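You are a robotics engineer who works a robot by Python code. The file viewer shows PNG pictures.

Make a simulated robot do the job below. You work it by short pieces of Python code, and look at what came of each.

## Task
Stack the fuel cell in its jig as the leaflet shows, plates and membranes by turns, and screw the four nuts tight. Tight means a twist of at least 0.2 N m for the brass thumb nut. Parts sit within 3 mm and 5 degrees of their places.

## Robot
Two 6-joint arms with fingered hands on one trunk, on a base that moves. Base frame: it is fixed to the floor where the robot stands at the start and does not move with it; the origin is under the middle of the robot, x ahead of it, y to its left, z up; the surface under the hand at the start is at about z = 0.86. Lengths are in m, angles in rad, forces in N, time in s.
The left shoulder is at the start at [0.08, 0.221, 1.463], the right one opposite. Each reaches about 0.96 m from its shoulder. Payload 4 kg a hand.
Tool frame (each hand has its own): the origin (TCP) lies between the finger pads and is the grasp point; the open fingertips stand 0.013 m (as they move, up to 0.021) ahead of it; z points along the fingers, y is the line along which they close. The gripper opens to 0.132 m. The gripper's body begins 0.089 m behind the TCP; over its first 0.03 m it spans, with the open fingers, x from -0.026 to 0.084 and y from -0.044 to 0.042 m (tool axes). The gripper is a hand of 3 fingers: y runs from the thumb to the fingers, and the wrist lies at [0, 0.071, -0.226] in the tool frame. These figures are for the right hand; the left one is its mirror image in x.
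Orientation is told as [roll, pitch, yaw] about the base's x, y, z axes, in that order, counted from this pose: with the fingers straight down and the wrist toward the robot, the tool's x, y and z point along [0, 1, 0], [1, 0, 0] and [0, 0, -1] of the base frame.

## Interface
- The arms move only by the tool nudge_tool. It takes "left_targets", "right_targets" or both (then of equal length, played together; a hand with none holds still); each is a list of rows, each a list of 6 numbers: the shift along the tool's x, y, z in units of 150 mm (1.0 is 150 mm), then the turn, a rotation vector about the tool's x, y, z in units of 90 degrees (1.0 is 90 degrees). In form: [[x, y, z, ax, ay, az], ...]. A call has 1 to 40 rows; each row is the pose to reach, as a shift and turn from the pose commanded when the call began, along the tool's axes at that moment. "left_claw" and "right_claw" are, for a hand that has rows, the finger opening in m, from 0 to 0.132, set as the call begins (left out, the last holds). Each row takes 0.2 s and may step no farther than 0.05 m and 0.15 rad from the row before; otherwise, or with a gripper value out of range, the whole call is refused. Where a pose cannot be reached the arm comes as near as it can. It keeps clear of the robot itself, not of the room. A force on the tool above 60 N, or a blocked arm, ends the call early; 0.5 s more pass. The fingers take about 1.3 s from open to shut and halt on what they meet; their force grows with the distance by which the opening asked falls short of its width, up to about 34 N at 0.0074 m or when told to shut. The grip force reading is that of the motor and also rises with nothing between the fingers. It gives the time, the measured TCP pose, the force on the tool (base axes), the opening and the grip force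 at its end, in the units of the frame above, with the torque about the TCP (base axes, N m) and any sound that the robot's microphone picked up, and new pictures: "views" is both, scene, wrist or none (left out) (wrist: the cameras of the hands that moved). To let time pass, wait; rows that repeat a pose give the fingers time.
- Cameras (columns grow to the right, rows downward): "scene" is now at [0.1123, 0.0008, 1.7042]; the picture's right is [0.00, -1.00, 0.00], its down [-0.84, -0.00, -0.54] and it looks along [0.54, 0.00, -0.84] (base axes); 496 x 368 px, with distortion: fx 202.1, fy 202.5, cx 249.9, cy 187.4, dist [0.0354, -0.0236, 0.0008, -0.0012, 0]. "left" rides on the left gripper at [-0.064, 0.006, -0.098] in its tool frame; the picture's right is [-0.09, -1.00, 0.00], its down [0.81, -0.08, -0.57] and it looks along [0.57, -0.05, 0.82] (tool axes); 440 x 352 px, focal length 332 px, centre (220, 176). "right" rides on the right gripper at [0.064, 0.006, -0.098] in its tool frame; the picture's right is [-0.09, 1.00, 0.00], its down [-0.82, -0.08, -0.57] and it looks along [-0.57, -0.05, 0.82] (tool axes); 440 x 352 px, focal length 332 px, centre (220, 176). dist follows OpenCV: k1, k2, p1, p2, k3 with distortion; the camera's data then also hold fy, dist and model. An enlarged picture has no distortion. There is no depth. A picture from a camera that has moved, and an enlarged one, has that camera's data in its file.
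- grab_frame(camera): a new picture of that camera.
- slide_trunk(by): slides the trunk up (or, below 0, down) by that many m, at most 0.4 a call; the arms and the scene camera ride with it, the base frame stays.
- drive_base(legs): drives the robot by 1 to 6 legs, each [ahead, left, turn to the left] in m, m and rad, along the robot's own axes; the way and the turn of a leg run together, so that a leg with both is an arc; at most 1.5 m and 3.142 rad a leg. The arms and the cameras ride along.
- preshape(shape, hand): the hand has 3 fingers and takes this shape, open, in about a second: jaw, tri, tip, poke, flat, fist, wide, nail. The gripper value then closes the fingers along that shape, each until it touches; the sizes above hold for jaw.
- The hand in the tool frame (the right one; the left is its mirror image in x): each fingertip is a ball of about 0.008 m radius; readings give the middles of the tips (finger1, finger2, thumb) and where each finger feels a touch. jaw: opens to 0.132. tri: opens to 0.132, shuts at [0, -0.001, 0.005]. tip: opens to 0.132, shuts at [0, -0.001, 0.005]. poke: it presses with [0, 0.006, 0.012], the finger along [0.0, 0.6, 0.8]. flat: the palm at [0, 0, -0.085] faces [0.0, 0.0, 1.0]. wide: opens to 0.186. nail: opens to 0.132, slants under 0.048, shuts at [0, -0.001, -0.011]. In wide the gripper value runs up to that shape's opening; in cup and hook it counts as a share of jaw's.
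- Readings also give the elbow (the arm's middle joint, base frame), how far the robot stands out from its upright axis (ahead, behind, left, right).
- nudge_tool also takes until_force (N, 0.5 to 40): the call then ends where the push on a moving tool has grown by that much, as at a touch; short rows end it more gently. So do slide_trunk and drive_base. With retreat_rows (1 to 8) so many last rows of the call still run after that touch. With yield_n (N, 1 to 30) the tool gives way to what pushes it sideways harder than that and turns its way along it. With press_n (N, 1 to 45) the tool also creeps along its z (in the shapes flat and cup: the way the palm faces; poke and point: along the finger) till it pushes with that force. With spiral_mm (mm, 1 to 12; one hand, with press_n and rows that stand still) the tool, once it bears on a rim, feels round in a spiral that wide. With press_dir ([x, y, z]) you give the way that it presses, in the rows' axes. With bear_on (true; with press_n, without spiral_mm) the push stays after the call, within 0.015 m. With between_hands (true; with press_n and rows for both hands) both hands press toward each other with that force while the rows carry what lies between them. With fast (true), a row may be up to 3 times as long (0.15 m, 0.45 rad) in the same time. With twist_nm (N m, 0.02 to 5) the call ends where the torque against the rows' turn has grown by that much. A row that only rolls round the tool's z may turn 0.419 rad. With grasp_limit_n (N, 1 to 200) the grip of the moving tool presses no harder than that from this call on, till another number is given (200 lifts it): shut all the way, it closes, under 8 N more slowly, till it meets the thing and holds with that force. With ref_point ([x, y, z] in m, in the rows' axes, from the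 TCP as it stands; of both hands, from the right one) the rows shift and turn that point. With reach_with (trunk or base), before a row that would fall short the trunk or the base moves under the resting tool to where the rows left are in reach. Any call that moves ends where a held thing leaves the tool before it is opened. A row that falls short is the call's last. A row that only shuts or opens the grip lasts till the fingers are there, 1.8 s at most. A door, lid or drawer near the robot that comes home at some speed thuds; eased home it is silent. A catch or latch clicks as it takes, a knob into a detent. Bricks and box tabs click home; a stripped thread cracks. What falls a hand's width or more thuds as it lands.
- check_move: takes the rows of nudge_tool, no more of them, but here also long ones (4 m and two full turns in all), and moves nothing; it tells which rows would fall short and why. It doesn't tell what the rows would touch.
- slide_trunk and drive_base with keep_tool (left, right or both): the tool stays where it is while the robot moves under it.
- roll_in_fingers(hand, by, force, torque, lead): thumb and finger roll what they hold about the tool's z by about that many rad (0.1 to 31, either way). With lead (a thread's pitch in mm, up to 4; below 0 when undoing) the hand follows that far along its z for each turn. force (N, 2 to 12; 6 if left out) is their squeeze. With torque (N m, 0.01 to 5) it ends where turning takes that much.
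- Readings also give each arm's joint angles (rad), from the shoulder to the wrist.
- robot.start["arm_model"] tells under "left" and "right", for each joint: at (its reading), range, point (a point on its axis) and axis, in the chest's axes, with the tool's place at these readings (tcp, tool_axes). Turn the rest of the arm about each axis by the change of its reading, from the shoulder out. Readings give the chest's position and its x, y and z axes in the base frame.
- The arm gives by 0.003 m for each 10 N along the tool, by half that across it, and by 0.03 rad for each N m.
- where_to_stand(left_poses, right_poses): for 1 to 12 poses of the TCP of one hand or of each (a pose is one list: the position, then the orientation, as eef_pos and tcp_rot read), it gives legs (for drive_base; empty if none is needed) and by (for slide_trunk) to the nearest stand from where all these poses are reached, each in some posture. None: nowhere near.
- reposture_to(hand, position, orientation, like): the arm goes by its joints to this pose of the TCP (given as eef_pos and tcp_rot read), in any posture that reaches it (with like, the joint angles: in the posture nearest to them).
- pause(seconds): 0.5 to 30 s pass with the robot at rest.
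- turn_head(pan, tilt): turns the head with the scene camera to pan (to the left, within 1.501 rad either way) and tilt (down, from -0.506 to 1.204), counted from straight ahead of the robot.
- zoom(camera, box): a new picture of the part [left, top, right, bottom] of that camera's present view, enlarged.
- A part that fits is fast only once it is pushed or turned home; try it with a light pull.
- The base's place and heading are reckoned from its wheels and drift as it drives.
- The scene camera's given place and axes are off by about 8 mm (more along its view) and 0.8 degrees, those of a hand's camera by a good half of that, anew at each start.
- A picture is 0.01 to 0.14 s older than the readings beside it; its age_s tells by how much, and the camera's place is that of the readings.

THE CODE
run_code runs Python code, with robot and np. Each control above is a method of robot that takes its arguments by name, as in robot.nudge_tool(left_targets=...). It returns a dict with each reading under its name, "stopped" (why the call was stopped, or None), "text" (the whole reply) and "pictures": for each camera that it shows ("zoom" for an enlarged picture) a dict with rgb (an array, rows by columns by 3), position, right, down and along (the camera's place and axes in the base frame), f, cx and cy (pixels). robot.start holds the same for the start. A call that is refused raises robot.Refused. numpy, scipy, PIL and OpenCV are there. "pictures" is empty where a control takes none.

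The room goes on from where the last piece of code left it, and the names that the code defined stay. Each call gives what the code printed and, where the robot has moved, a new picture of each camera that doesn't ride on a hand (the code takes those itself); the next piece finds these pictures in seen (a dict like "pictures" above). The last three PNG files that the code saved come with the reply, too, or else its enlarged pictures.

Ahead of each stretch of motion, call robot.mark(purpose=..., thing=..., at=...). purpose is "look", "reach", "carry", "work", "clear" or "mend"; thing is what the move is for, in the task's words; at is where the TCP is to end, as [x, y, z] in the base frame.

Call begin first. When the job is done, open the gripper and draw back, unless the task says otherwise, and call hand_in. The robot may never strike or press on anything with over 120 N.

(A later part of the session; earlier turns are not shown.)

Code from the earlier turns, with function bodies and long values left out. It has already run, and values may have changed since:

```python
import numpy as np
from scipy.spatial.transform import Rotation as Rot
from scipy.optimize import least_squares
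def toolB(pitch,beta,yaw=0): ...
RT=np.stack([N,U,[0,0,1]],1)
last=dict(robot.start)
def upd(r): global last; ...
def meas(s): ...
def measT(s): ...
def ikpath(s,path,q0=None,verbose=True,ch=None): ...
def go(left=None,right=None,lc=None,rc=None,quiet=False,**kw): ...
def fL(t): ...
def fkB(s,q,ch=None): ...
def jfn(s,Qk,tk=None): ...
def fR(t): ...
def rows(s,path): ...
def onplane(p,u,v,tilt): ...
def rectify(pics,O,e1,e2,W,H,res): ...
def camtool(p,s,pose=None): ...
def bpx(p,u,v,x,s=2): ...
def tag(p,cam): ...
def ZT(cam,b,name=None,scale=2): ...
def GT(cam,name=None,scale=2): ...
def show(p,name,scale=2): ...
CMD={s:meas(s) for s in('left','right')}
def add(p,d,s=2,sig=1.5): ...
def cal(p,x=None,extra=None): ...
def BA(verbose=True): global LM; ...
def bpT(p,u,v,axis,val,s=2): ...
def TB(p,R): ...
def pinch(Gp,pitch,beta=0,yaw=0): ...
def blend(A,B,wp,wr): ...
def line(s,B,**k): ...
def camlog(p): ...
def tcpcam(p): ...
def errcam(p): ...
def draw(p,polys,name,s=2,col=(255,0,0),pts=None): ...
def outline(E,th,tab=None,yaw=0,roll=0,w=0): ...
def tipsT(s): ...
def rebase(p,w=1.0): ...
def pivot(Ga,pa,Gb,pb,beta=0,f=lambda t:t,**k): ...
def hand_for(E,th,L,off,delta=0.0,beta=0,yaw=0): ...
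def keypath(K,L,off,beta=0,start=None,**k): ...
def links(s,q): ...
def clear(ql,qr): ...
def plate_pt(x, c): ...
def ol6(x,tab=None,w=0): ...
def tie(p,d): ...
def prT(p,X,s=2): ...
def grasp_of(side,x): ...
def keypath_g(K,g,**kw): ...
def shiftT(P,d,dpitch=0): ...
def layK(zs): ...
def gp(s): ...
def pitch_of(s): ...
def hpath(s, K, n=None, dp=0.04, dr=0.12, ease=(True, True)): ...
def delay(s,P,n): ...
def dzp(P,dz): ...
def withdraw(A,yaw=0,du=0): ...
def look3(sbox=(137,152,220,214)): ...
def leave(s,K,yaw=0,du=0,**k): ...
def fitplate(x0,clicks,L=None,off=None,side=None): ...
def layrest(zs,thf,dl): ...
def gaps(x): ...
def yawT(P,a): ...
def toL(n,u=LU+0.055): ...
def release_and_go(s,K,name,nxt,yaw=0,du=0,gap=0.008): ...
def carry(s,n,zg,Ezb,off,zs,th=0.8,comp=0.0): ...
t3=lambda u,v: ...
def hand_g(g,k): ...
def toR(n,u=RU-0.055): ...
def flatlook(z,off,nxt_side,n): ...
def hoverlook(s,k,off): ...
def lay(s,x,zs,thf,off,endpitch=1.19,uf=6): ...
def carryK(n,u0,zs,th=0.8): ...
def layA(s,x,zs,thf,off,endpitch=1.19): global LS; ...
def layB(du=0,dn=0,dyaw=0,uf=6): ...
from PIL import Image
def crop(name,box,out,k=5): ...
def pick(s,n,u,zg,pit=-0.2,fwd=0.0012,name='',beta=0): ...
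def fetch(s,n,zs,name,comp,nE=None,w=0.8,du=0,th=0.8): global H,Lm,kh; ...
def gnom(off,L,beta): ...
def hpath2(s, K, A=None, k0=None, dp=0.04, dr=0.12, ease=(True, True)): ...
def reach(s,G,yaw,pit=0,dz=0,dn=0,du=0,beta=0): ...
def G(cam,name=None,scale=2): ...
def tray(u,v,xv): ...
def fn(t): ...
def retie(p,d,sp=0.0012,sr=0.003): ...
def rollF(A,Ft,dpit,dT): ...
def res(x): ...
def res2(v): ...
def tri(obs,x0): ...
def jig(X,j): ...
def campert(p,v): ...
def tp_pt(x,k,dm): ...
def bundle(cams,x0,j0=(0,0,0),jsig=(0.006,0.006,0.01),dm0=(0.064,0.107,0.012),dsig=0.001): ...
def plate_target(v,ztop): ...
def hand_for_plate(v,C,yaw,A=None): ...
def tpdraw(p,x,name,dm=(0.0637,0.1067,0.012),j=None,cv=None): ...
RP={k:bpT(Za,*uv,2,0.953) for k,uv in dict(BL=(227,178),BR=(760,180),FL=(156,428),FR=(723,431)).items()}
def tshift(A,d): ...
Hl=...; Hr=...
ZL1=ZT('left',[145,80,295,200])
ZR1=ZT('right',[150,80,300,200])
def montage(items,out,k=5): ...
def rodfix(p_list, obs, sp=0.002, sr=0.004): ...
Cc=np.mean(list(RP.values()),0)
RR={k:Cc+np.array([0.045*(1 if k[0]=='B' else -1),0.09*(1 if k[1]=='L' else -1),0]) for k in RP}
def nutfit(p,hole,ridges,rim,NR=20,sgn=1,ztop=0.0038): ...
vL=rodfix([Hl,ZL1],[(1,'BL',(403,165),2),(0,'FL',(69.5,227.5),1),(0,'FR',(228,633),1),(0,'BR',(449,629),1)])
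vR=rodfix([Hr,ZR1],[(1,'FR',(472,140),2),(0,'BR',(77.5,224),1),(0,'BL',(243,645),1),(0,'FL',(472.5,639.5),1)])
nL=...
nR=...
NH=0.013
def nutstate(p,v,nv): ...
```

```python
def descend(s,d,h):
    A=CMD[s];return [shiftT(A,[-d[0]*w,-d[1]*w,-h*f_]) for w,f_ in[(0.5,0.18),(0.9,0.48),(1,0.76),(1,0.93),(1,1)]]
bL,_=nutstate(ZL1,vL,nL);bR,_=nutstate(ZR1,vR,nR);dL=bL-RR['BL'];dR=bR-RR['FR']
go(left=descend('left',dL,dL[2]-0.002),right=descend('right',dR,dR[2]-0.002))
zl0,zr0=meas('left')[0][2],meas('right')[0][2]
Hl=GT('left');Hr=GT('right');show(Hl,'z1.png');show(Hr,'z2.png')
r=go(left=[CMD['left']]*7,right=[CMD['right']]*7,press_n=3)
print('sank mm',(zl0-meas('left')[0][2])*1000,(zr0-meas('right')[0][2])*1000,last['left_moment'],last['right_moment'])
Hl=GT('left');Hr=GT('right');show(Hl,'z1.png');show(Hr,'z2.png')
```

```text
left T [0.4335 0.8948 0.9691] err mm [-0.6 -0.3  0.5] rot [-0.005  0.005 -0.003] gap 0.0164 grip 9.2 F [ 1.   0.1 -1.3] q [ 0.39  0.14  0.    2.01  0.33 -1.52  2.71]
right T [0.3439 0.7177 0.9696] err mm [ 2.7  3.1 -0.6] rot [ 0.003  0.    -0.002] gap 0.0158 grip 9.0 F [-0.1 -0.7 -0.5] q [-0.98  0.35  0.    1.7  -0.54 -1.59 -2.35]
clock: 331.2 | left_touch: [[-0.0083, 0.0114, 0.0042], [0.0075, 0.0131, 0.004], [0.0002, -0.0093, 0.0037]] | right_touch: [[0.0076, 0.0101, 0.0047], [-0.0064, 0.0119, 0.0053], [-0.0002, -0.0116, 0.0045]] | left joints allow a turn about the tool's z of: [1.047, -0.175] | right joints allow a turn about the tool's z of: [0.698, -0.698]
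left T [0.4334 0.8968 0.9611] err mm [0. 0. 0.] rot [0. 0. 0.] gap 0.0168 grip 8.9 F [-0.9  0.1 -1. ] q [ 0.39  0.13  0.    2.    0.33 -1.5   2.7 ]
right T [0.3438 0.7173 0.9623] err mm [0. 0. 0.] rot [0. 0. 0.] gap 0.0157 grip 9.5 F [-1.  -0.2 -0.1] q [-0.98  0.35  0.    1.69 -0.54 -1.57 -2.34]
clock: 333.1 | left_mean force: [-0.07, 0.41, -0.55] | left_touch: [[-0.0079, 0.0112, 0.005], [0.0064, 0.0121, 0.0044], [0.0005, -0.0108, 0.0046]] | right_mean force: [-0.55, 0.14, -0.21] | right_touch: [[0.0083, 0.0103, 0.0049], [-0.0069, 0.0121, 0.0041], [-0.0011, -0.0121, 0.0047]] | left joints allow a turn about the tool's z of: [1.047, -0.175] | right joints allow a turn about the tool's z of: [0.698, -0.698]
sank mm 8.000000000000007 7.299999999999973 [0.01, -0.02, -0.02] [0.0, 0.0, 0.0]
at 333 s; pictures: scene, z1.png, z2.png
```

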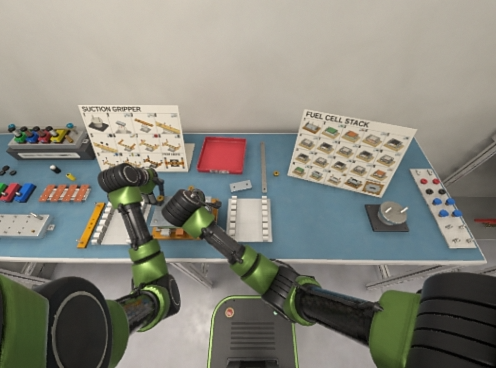

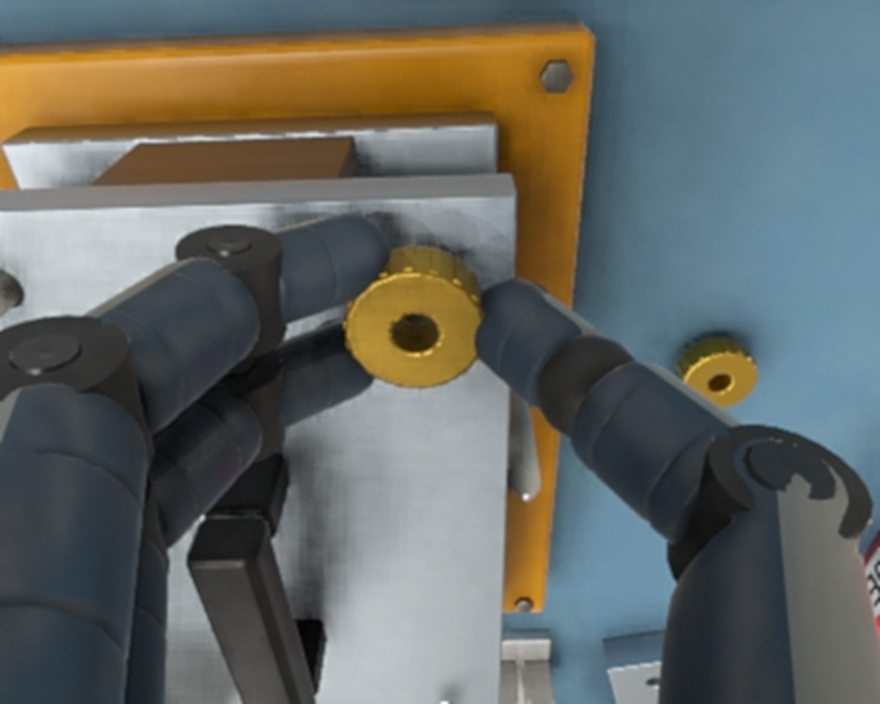

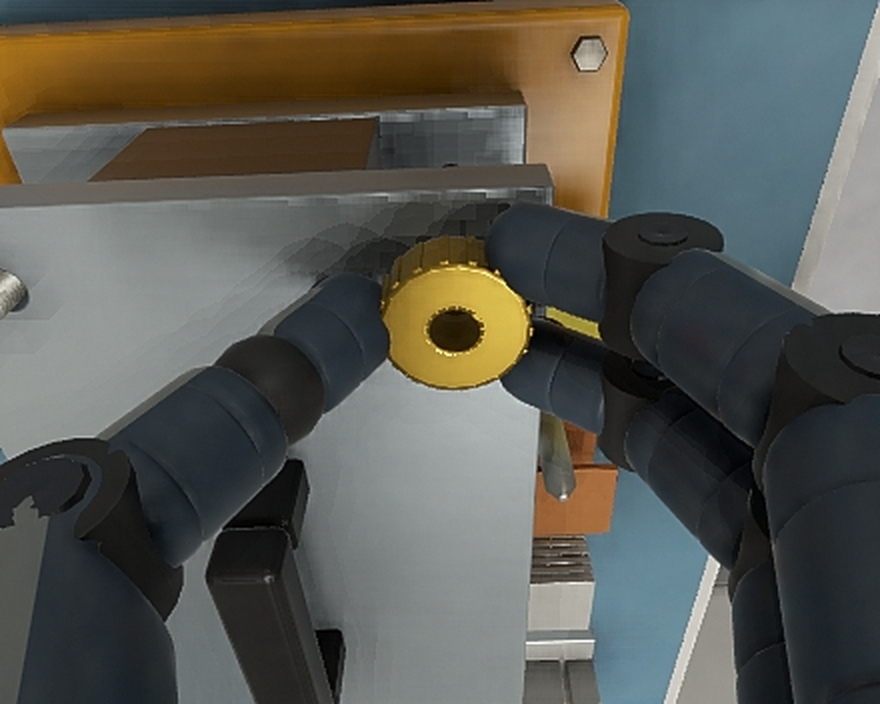

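```python
r=go(left=[CMD['left']]*5,right=[CMD['right']]*5,press_n=3)
print('sank mm',(zl0-meas('left')[0][2])*1000,(zr0-meas('right')[0][2])*1000,last['left_moment'],last['right_moment'])
ZL2=ZT('left',[145,80,295,200]);ZR2=ZT('right',[150,80,300,200]);show(ZL2,'z1.png');show(ZR2,'z2.png')
Za=ZT('scene',[142,180,225,242]);show(Za,'z0.png')
```

```text
left T [0.4323 0.8954 0.9594] err mm [0. 0. 0.] rot [0. 0. 0.] gap 0.0175 grip 9.2 F [-1.9  0.9  3.9] q [ 0.39  0.13  0.    1.99  0.33 -1.5   2.7 ]
right T [0.3439 0.7167 0.9616] err mm [0. 0. 0.] rot [0. 0. 0.] gap 0.0157 grip 8.9 F [-0.4 -0.5  2.3] q [-0.97  0.34  0.    1.69 -0.54 -1.57 -2.34]
clock: 334.3 | left_mean force: [-0.2, 0.74, 1.8] | left_touch: [[-0.0084, 0.0098, 0.0046], [0.0078, 0.0118, 0.0052], [0.0006, -0.0111, 0.0041]] | right_mean force: [-1.18, 0.79, 1.68] | right_touch: [[0.0083, 0.0098, 0.0051], [-0.0067, 0.012, 0.0051], [-0.0006, -0.0111, 0.0045]] | left joints allow a turn about the tool's z of: [1.047, -0.175] | right joints allow a turn about the tool's z of: [0.873, -0.698]
sank mm 9.699999999999932 8.000000000000007 [-0.02, 0.0, 0.01] [-0.02, -0.01, -0.01]
at 334 s; pictures: scene, z1.png, z2.png, z0.png
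```

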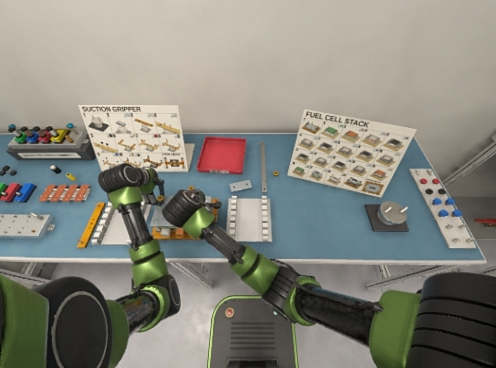

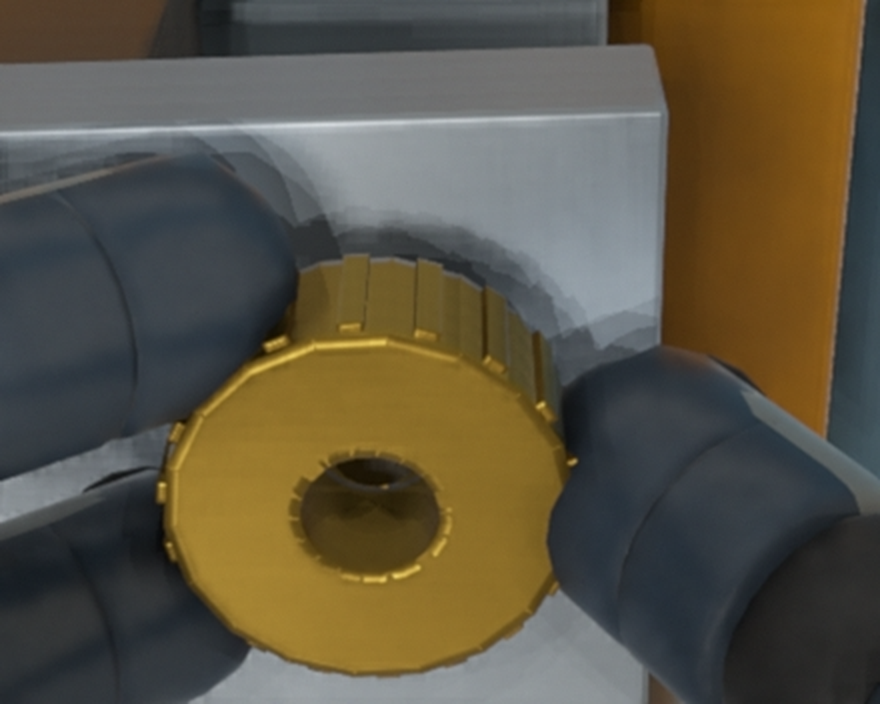

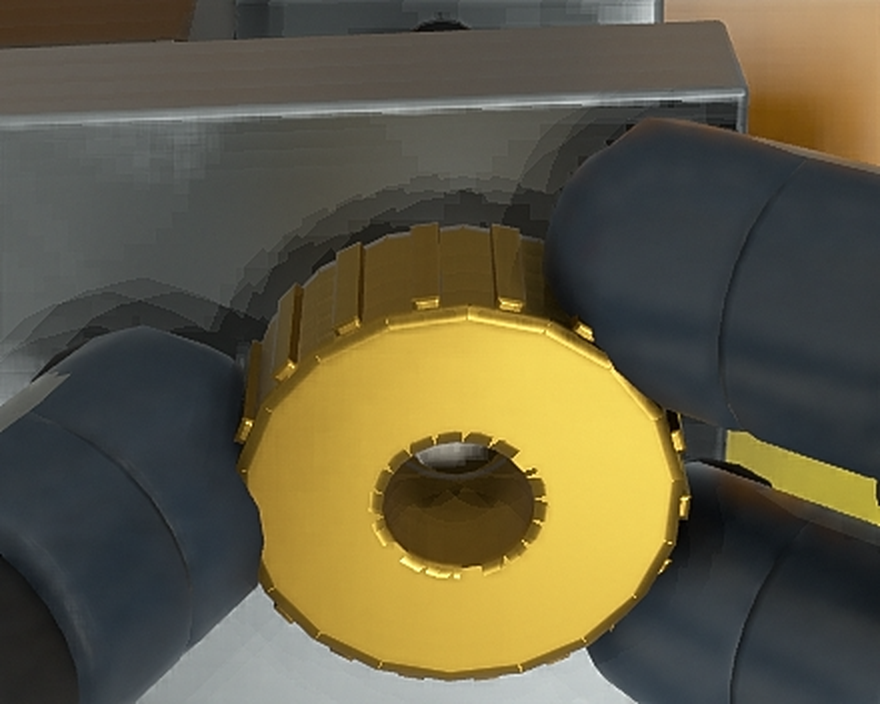

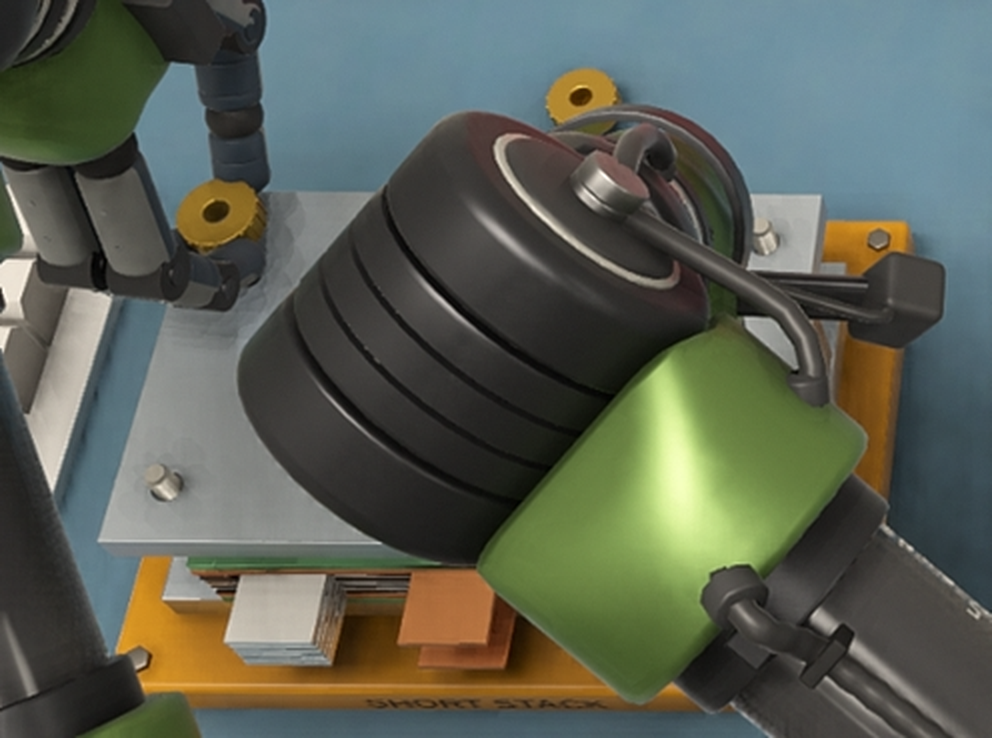

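```python
robot.mark(purpose='work',thing='brass thumb nut',at=list(RT@(RR['BL']+[0,0,0.003])))
t0=last['clock'];r=upd(robot.roll_in_fingers(hand='left',by=12.5,lead=1.0,torque=0.1));print(r['text'])
CMD['left']=meas('left')
ZL3=ZT('left',[145,80,295,200]);show(ZL3,'z1.png');Za=ZT('scene',[142,180,225,242]);show(Za,'z0.png')
```

```text
clock: 399.5
left_eef_pos: [0.9684, 0.2288, 0.9568]
left_tcp_rot: [0.003, -0.018, 1.434]
left_ft_force: [-0.7, 0.1, 0.7]
left_mean force: [0.16, 0.07, 0.28]
left_moment: [-0.04, -0.04, -0.02]
left_finger_gap: 0.0263
left_grip_force: 0.0
left_shape: tip
left_fingertips: [[-0.0125, 0.0184, 0.0052], [0.012, 0.0178, 0.0048], [-0.0008, -0.0232, 0.0045]]
left_touch: [-, -, [-0.0039, -0.0242, 0.0132]]
left_joint angles: [0.457, 0.211, 0.0, 1.873, 0.667, -1.799, 2.112]
left_elbow: [0.6878, 0.4281, 1.0488]
right_eef_pos: [0.7731, 0.185, 0.9611]
right_tcp_rot: [-0.002, 0.0, 2.298]
right_ft_force: [-0.6, 0.4, 0.7]
right_mean force: [-0.8, 0.51, 1.45]
right_moment: [-0.01, 0.01, -0.03]
right_finger_gap: 0.0167
right_grip_force: 9.1
right_shape: tip
right_fingertips: [[0.0118, 0.015, 0.0051], [-0.0125, 0.0156, 0.0042], [-0.0001, -0.0177, 0.0042]]
right_touch: [[0.0079, 0.0101, 0.0046], [-0.0069, 0.0106, 0.0034], [-0.0017, -0.0118, 0.0033]]
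right_joint angles: [-0.976, 0.344, 0.0, 1.691, -0.543, -1.567, -2.335]
right_elbow: [0.4008, 0.2114, 1.0679]
trunk travel left (down, up): [-0.661, 0.179]
robot x, y, heading: [0.3589, 0.399, -0.886]
stands out: [0.584, 0.29, 0.475, 0.318]
chest position: [0.3621, 0.3937, 1.4079]
chest axes: [[0.6347, -0.7727, -0.0018], [0.7727, 0.6347, -0.0014], [0.0022, -0.0006, 1.0]]
head pan, tilt: [0.002, 0.997]
fingers rolled: 4.363
strokes: 9
at 400 s; pictures: scene, z1.png, z0.png
```

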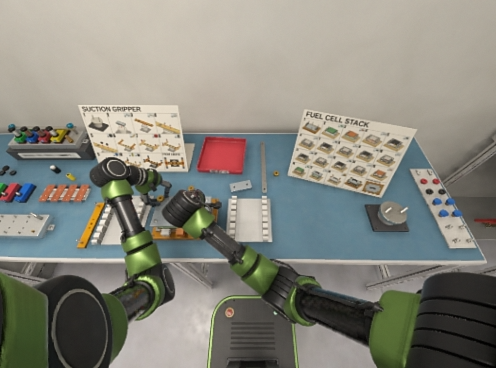

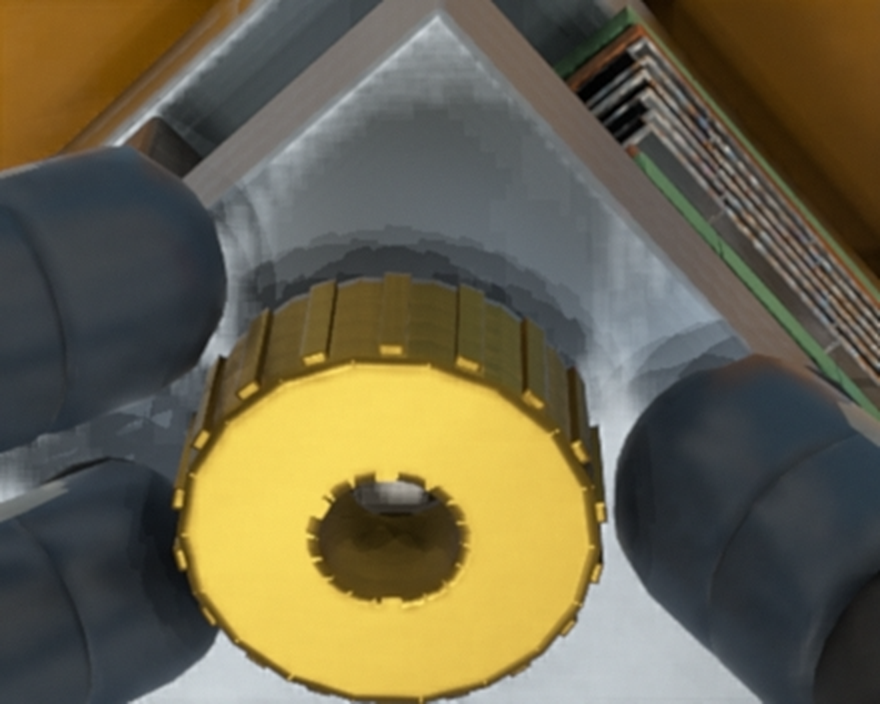

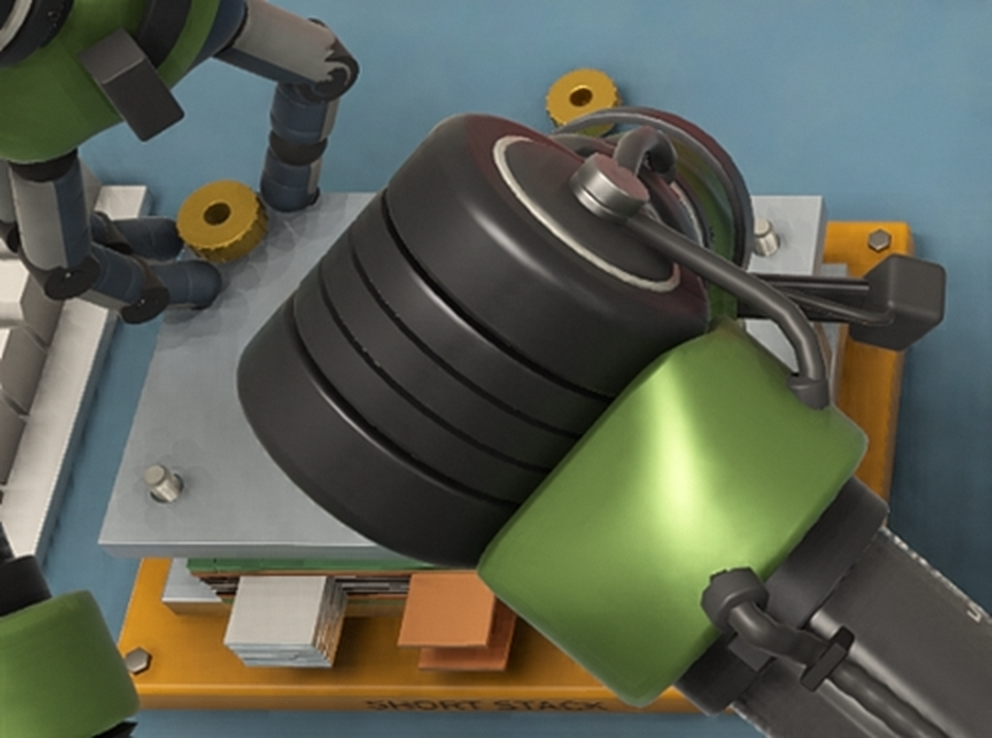

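```python
print([k for k in r.keys()], r.get('stopped'))
Hl=GT('left');show(Hl,'hl.png')
zz_=ZT('left',[190,150,240,190]);show(zz_,'c0.png')
nL3=nutfit(ZL3,(388,540),[((248,390),(266,311)),((314,356),(325,282)),((392,349),(397,274)),((468,365),(472,287)),((533,398),(529,320))],[(390,360),(300,377),(480,383),(592,540),(185,540),(250,655),(520,660)],NR=18,ztop=-0.001)
print(gp('left'),measT('left') if 'measT' in globals() else None)
show(Hl,'z1.png')
```

```text
['stopped', 'text', 'clock', 'left_eef_pos', 'left_tcp_rot', 'left_ft_force', 'left_mean force', 'left_moment', 'left_finger_gap', 'left_grip_force', 'left_shape', 'left_fingertips', 'left_touch', 'left_joint angles', 'left_elbow', 'right_eef_pos', 'right_tcp_rot', 'right_ft_force', 'right_mean force', 'right_moment', 'right_finger_gap', 'right_grip_force', 'right_shape', 'right_fingertips', 'right_touch', 'right_joint angles', 'right_elbow', 'trunk travel left (down, up)', 'robot x, y, heading', 'stands out', 'chest position', 'chest axes', 'head pan, tilt', 'fingers rolled', 'strokes', 'pictures'] None
 nut in tool [ 0.0013 -0.0003 -0.0007] tilt [0.022 0.024] R,h,R0 [0.0134 0.0107 0.0128] cost 10.8 [-0.3  1.   0.4 -0.  -1.9  0.5  0.5  1.1  0.1 -0.4 -0.1  0.   0.4 -0.9 -0.1 -0.6 -1.1 -0.2 -0.1  1.2  1.2  0.9  0.1  1.1  1.2 -0.8 -0.5 -1.3  0.7  0.4 -0.1
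  1.2 -1.   0.2  0.2]
[0.4334 0.8956 0.9523] (array([0.4331, 0.8959, 0.9568]), array([[-0.7305, -0.6828, -0.0145],
       [-0.6829,  0.7304,  0.0111],
       [ 0.003 ,  0.018 , -0.9998]]))
at 400 s; pictures: hl.png, c0.png, z1.png
```

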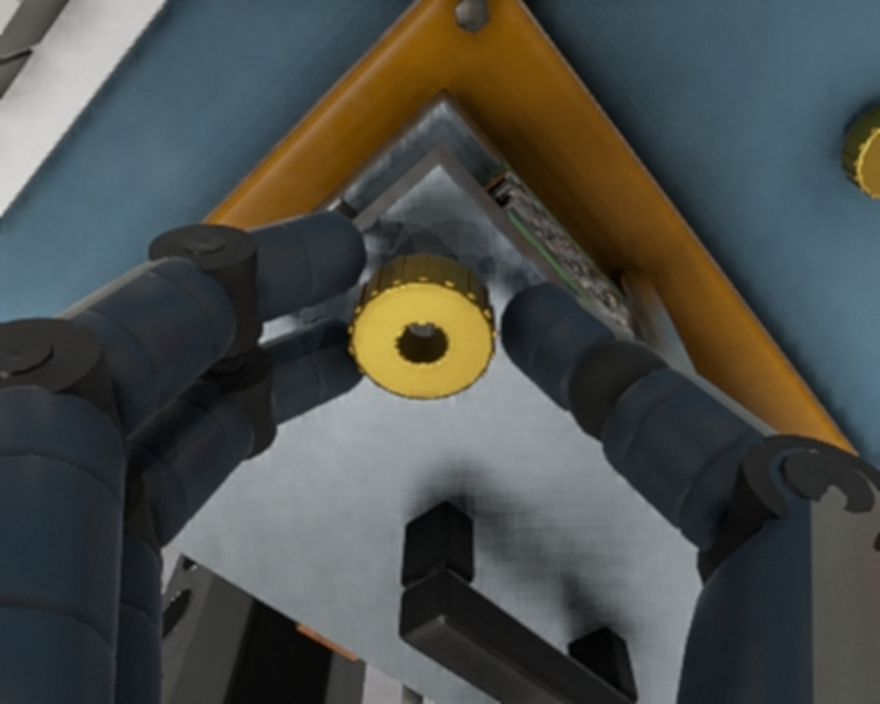

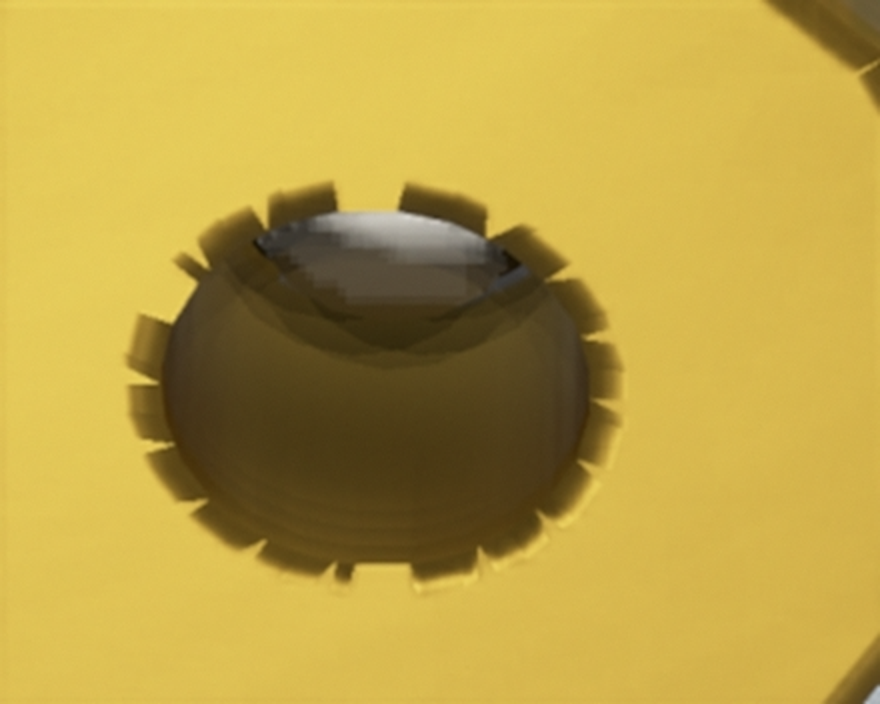

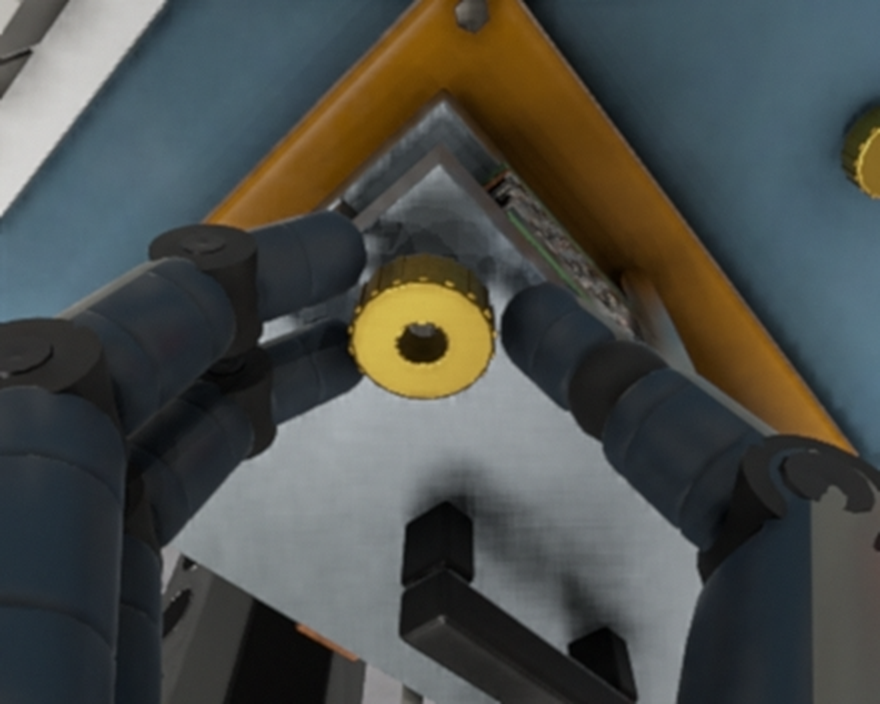

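```python
Zs=ZT('scene',[150,185,180,208]);show(Zs,'z0.png')
for k in RP: print(k,prT(Za,RP[k]).round(1))
for h in(0,0.003,0.005,0.007,0.009,0.011): print(h,prT(Za,RP['BL']+[0,0,h]).round(1))
Zn=ZT('scene',[180,180,205,199]);show(Zn,'z1.png')
Zn2=ZT('scene',[262,163,290,184]);show(Zn2,'z2.png')
```

```text
BL [228.2 226.2]
BR [761.2 228.3]
FL [157.2 476.2]
FR [724.3 479.3]
0 [228.2 226.2]
0.003 [224.9 221.8]
0.005 [222.6 218.8]
0.007 [220.3 215.8]
0.009 [218.  212.8]
0.011 [215.8 209.7]
at 400 s; pictures: z0.png, z1.png, z2.png
```

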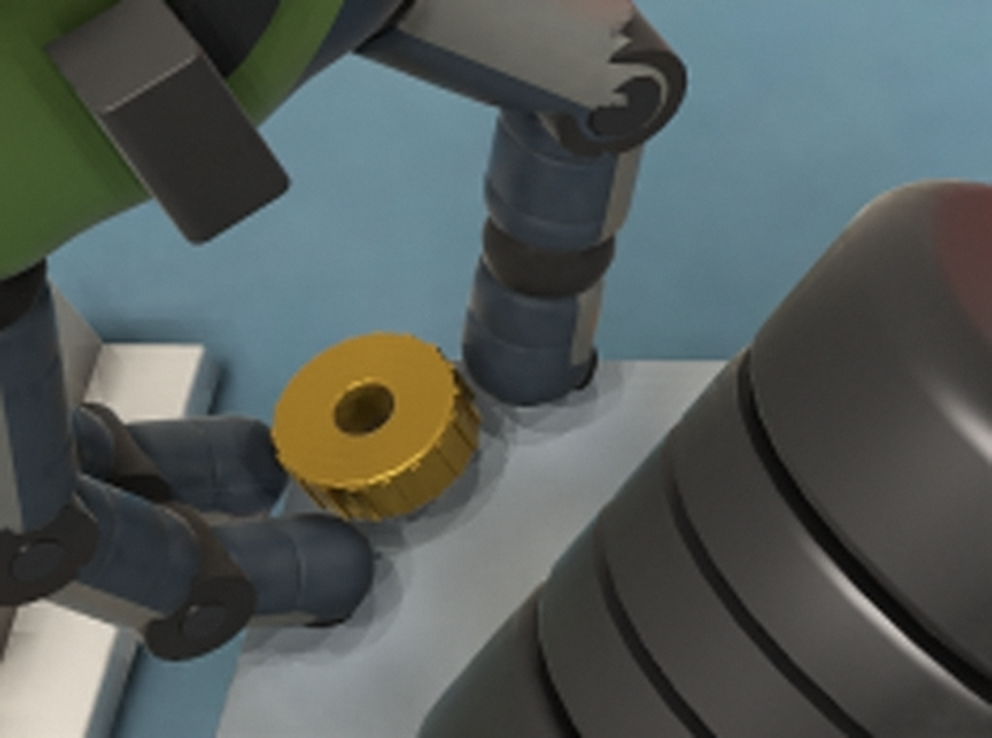

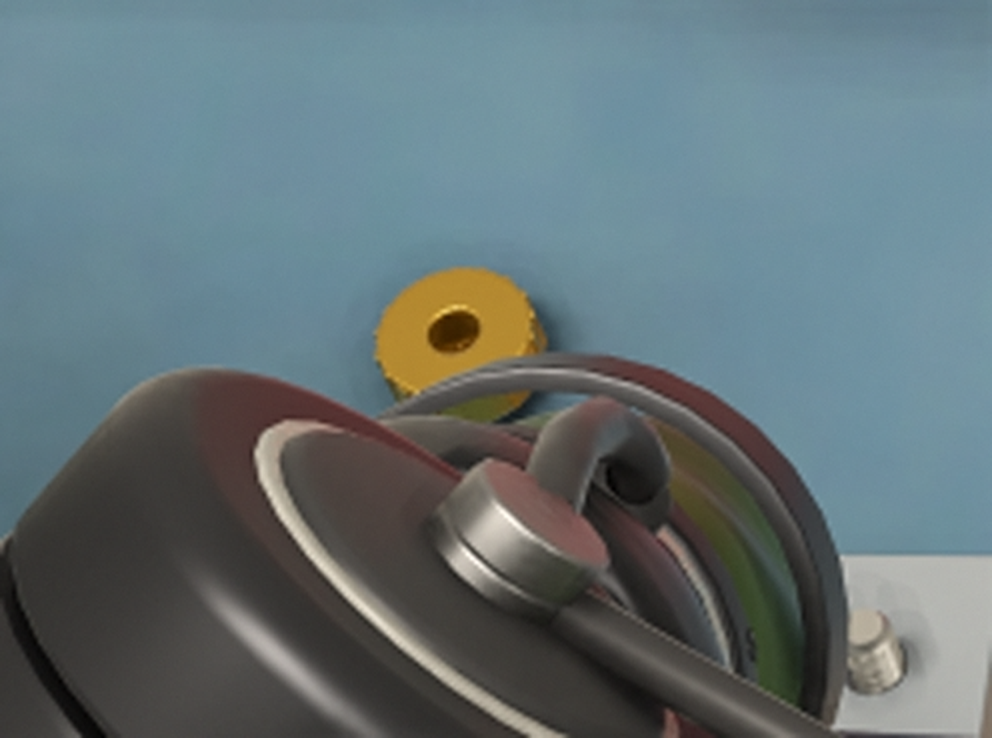

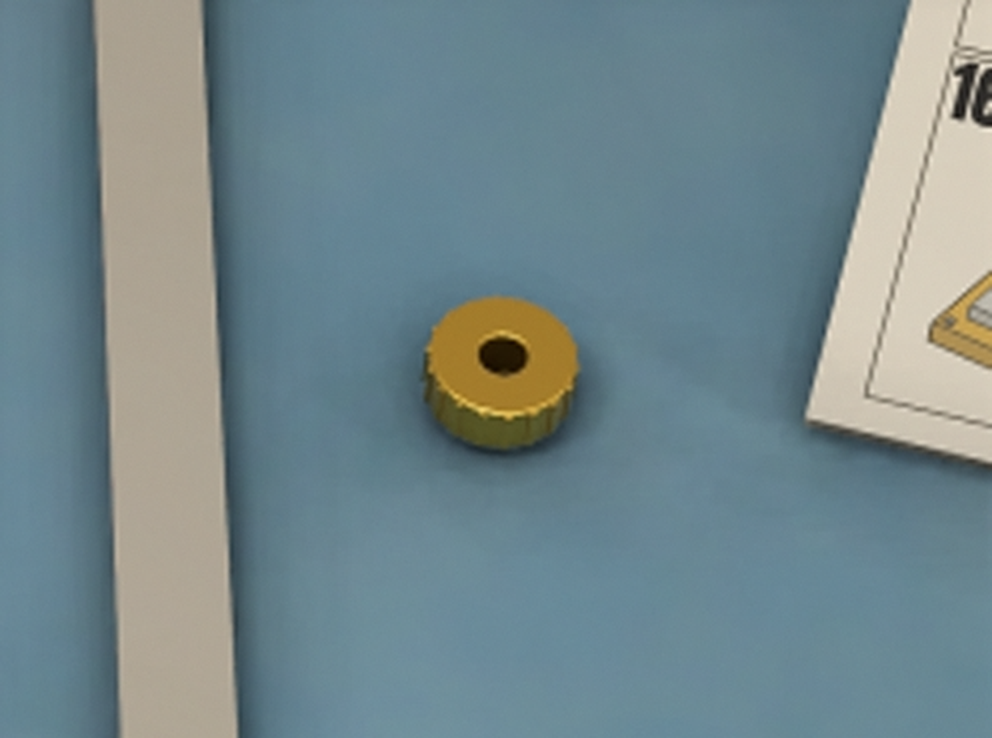

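```python
NY=0.0009
def nutpose(ax,yaw,z):
    R=toolB(0,0,yaw);return TB(np.array([ax[0],ax[1],z])-R@np.array([0,NY,0]),R)
def yaw_of(s):
    R=RT.T@CMD[s][1];y_=-R[:,1];return np.arctan2(y_[1],y_[0])
pl,Rl=CMD['left'];AX={}
AX['left']=(RT.T@(pl+Rl@np.array([0.0008,-0.0014+NY,0.003])))[:2]
pr,Rr=CMD['right'];AX['right']=(RT.T@(pr+Rr@np.array([0,NY,0.003])))[:2]
print(AX,yaw_of('left'),yaw_of('right'),CMD['right'][0][2],meas('right')[0][2])
for s_,ys in(('left',np.arange(0.15,-1.35,-0.15)),('right',np.arange(0.9,-1.1,-0.2))):
    for y_ in ys:
        Q=ikpath(s_,[nutpose(AX[s_],y_,0.96)],verbose=False);print(s_,round(y_,2),Q[0].round(2))
for yl,yr in((0.03,0.65),(-0.5,0),(-1.0,-0.6),(0.03,0.05),(-0.6,-0.6)):
    print(yl,yr,clear(ikpath('left',[nutpose(AX['left'],yl,0.96)],verbose=False)[0],ikpath('right',[nutpose(AX['right'],yr,0.96)],verbose=False)[0]))
```

```text
{'left': array([0.4328, 0.895 ]), 'right': array([0.343 , 0.7166])} -0.819119559406515 0.04788044059348518 0.9616 0.9611
left 0.15 [ 0.35  0.11  0.    2.01  0.13 -1.42  2.97]
left 0.0 [ 0.37  0.12  0.    2.    0.24 -1.45  2.82]
left -0.15 [ 0.39  0.13  0.    1.98  0.34 -1.49  2.67]
left -0.3 [ 0.42  0.15  0.    1.96  0.44 -1.54  2.54]
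left -0.45 [ 0.43  0.16  0.    1.94  0.52 -1.6   2.41]
left -0.6 [ 0.45  0.19  0.    1.91  0.6  -1.67  2.28]
left -0.75 [ 0.46  0.21  0.    1.88  0.66 -1.75  2.16]
left -0.9 [ 0.46  0.23  0.    1.84  0.71 -1.83  2.05]
left -1.05 [ 0.47  0.26  0.    1.81  0.75 -1.91  1.94]
left -1.2 [ 0.47  0.28  0.    1.77  0.78 -2.    1.83]
right 0.9 [-0.86  0.29  0.    1.76  0.02 -1.35 -3.17]
right 0.7 [-0.89  0.29  0.    1.76 -0.13 -1.36 -2.97]
right 0.5 [-0.92  0.3   0.    1.74 -0.27 -1.39 -2.76]
right 0.3 [-0.94  0.32  0.    1.72 -0.4  -1.45 -2.57]
right 0.1 [-0.96  0.34  0.    1.68 -0.52 -1.53 -2.38]
right -0.1 [-0.98  0.37  0.    1.64 -0.61 -1.62 -2.21]
right -0.3 [-0.99  0.41  0.    1.59 -0.68 -1.72 -2.05]
right -0.5 [-0.99  0.44  0.    1.53 -0.73 -1.83 -1.89]
right -0.7 [-0.99  0.48  0.    1.47 -0.76 -1.94 -1.73]
right -0.9 [-0.99  0.52  0.    1.41 -0.76 -2.04 -1.57]
0.03 0.65 0.16253700487003847
-0.5 0 0.16420423240855253
-1.0 -0.6 0.14500045422190663
0.03 0.05 0.14539771665901383
-0.6 -0.6 0.1370200230942718
at 400 s; pictures: none, as the robot has not moved
```

```python
ZN={'left':0.960,'right':0.9612};YR={'left':(0.05,-1.05),'right':(0.6,-0.5)}
def arc(s,y1,n,ease=True):
    y0=yaw_of(s);ts=np.arange(1,n+1)/n
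    if ease and n>3: ts=0.6*ts+0.4*(0.5-0.5*np.cos(np.pi*ts))
    return [nutpose(AX[s],y0+(y1-y0)*t,ZN[s]) for t in ts]
def tz(s): return round(-last[s+'_moment'][2],3)
try:
    go(left=[nutpose(AX['left'],yaw_of('left'),0.960)]+arc('left',0.05,3))
except robot.Refused as e_:
    print('refused',e_);go(left=[nutpose(AX['left'],yaw_of('left'),0.960)]+arc('left',0.05,8))
ZL4=ZT('left',[145,80,295,200]);show(ZL4,'z1.png')
```

```text
left T [0.433  0.8945 0.9593] err mm [-0.7 -0.5 -0.7] rot [ 0.002 -0.008 -0.004] gap 0.026 grip 0.1 F [-0.  -0.4  0.1] q [ 0.36  0.1   0.    2.02  0.21 -1.44  2.86]
clock: 400.9 | right_touch: [[0.0079, 0.0101, 0.0046], [-0.0073, 0.0105, 0.0038], [-0.0013, -0.0104, 0.0035]] | left joints allow a turn about the tool's z of: [1.222, 0.0]
at 401 s; pictures: scene, z1.png
```

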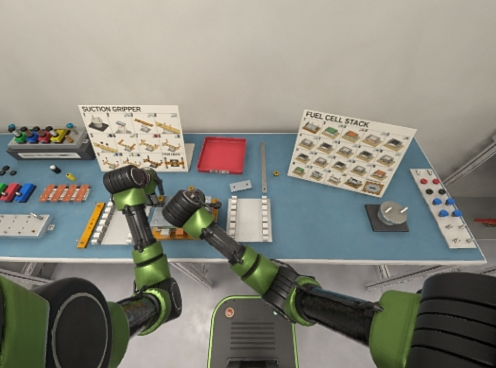

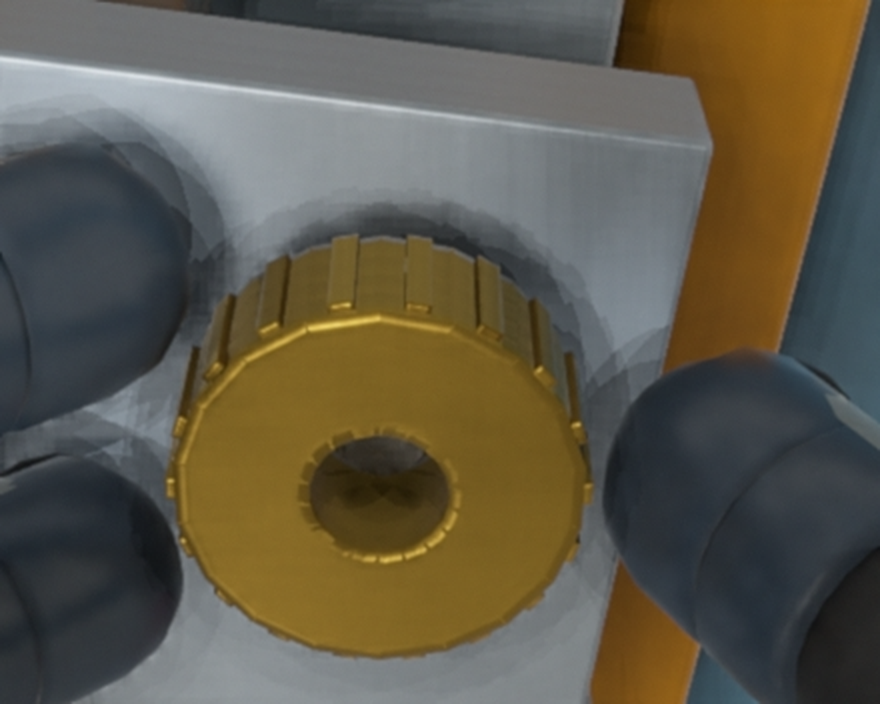

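```python
def turn(sides,tw=0.12,lim=9,n=6,wait=3,y1=None):
    a={s:[CMD[s]]*wait+arc(s,(y1 or {}).get(s,YR[s][1]),n) for s in sides}
    y0={s:yaw_of(s) for s in sides}
    r=go(**a,**{('lc' if s=='left' else 'rc'):0.0 for s in sides},grasp_limit_n=lim,twist_nm=tw,quiet=True)
    for s in sides:
        TURN[s]+=y0[s]-yaw_of(s)
        print(s,'t',last['clock'],'turned %.2f tot %.1f'%(y0[s]-yaw_of(s),TURN[s]),'Mz',last[s+'_moment'][2],'F',(RT.T@last[s+'_ft_force']).round(1),'grip',last[s+'_grip_force'],'gap',last[s+'_finger_gap'],'z',last[s+'_eef_pos'][2],r.get('sound',''))
    return r
def back(sides,n=3,wait=2,gap=0.027):
    a={s:[CMD[s]]*wait+arc(s,YR[s][0],n) for s in sides}
    return go(**a,**{('lc' if s=='left' else 'rc'):gap for s in sides},quiet=True)
TURN={'left':4.4,'right':0}
robot.mark(purpose='work',thing='brass thumb nuts',at=list(CMD['left'][0]))
r=turn(['left','right']);print(r['text'][-700:])
ZL4=ZT('left',[145,80,295,200]);show(ZL4,'z1.png');ZR4=ZT('right',[150,80,300,200]);show(ZR4,'z2.png')
```

```text
left t 403.4 turned 1.10 tot 5.5 Mz 0.05 F [0.2 0.1 0. ] grip 9.1 gap 0.0163 z 0.9583 
right t 403.4 turned 0.55 tot 0.5 Mz 0.03 F [-1.5 -0.6  2.2] grip 8.9 gap 0.0173 z 0.9585 
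118, 0.015, 0.0051], [-0.0125, 0.0156, 0.0042], [-0.0001, -0.0176, 0.0034]]
right_touch: [[0.0086, 0.0105, 0.0055], [-0.0063, 0.0108, 0.0038], [-0.0013, -0.0109, 0.0043]]
right_joint angles: [-1.002, 0.436, 0.0, 1.548, -0.73, -1.845, -1.888]
right_elbow: [0.431, 0.2173, 1.0822]
left joints allow a turn about the tool's z of: [0.0, -1.222]
right joints allow a turn about the tool's z of: [0.175, -1.222]
trunk travel left (down, up): [-0.661, 0.179]
robot x, y, heading: [0.3588, 0.399, -0.886]
stands out: [0.593, 0.29, 0.483, 0.318]
chest position: [0.3622, 0.3938, 1.4079]
chest axes: [[0.6348, -0.7727, -0.0018], [0.7727, 0.6348, -0.0015], [0.0023, -0.0004, 1.0]]
head pan, tilt: [0.002, 0.997]
at 403 s; pictures: scene, z1.png, z2.png
```

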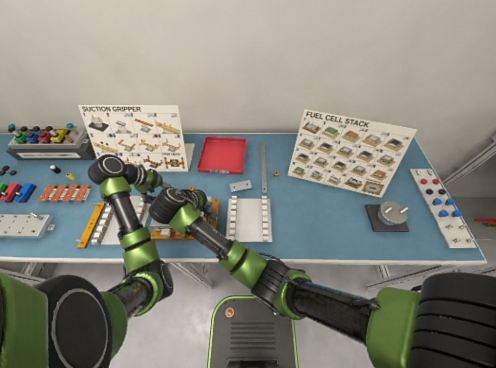

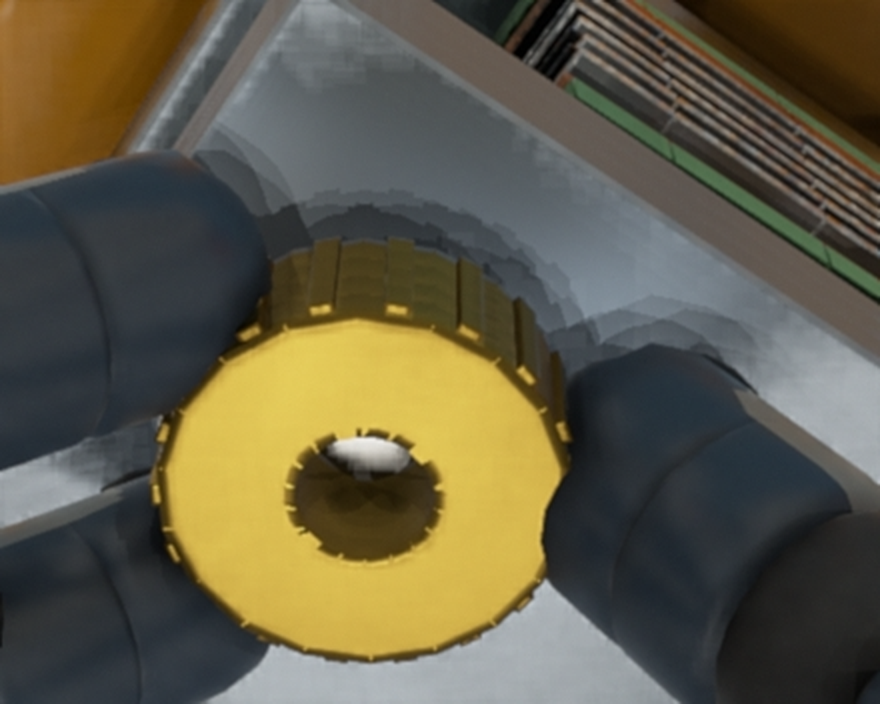

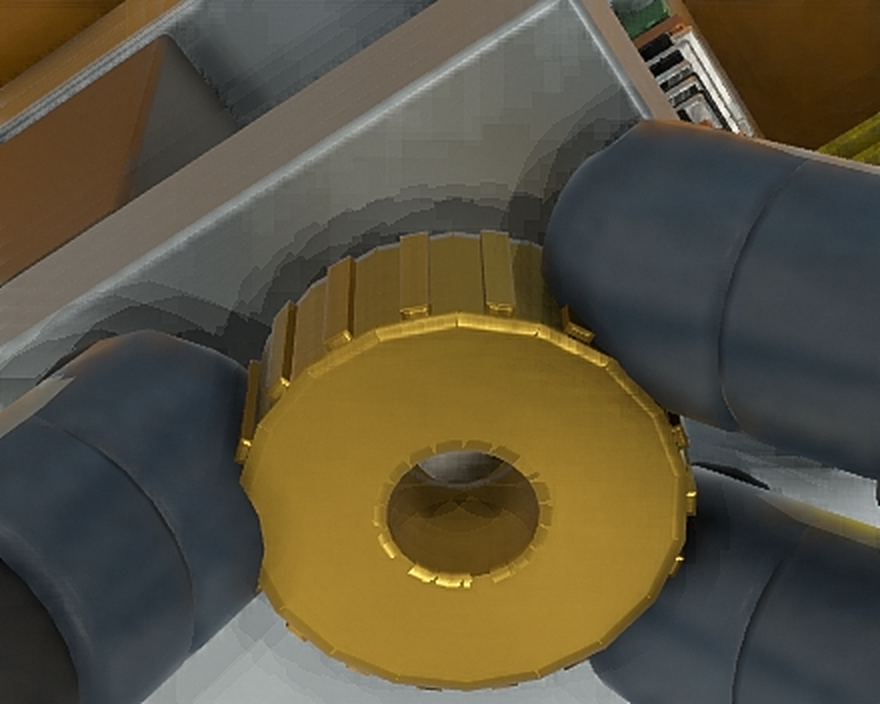

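```python
ZN['right']=0.9612
for i in range(6):
    rb=back(['left','right'])
    if rb['stopped']: break
    r=turn(['left','right'])
    if r['stopped'] or max(last['left_moment'][2],last['right_moment'][2])>0.12: break
ZL4=ZT('left',[145,80,295,200]);show(ZL4,'z1.png');ZR4=ZT('right',[150,80,300,200]);show(ZR4,'z2.png')
```

```text
left t 408.5 turned 1.10 tot 6.6 Mz 0.03 F [0.3 1.  0.2] grip 9.3 gap 0.0175 z 0.9594 
right t 408.5 turned 1.10 tot 1.6 Mz 0.05 F [ 0.5 -3.1  0.8] grip 8.8 gap 0.0192 z 0.9582 
left t 413.8 turned 1.10 tot 7.7 Mz 0.02 F [-0.8 -0.   0. ] grip 9.2 gap 0.0191 z 0.9601 
right t 413.8 turned 1.10 tot 2.7 Mz 0.03 F [-0.3 -3.5  0.1] grip 8.8 gap 0.0169 z 0.9586 
left t 418.5 turned 1.10 tot 8.8 Mz 0.03 F [-0.2  0.9 -0.4] grip 8.8 gap 0.0175 z 0.96 
right t 418.5 turned 1.10 tot 3.8 Mz 0.03 F [-0.9 -4.4  1.3] grip 8.7 gap 0.018 z 0.9585 
left t 423.2 turned 1.10 tot 9.9 Mz 0.03 F [-0.3  1.8  0.3] grip 9.0 gap 0.0179 z 0.9594 
right t 423.2 turned 1.10 tot 4.9 Mz 0.0 F [-1.1 -1.8  0.6] grip 9.3 gap 0.0185 z 0.9587 
left t 428.3 turned 1.10 tot 11.0 Mz -0.02 F [-0.9  0.1 -0.7] grip 8.4 gap 0.0181 z 0.9589 
right t 428.3 turned 1.10 tot 6.0 Mz 0.02 F [-0.6 -0.8  0. ] grip 6.3 gap 0.0179 z 0.9578 
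left t 434.0 turned 1.10 tot 12.1 Mz 0.03 F [-0.4 -0.8  0.1] grip 5.5 gap 0.0174 z 0.959 
right t 434.0 turned 1.10 tot 7.1 Mz 0.03 F [ 1.3 -2.2 -0.8] grip 9.1 gap 0.0177 z 0.9584
at 434 s; pictures: scene, z1.png, z2.png
```

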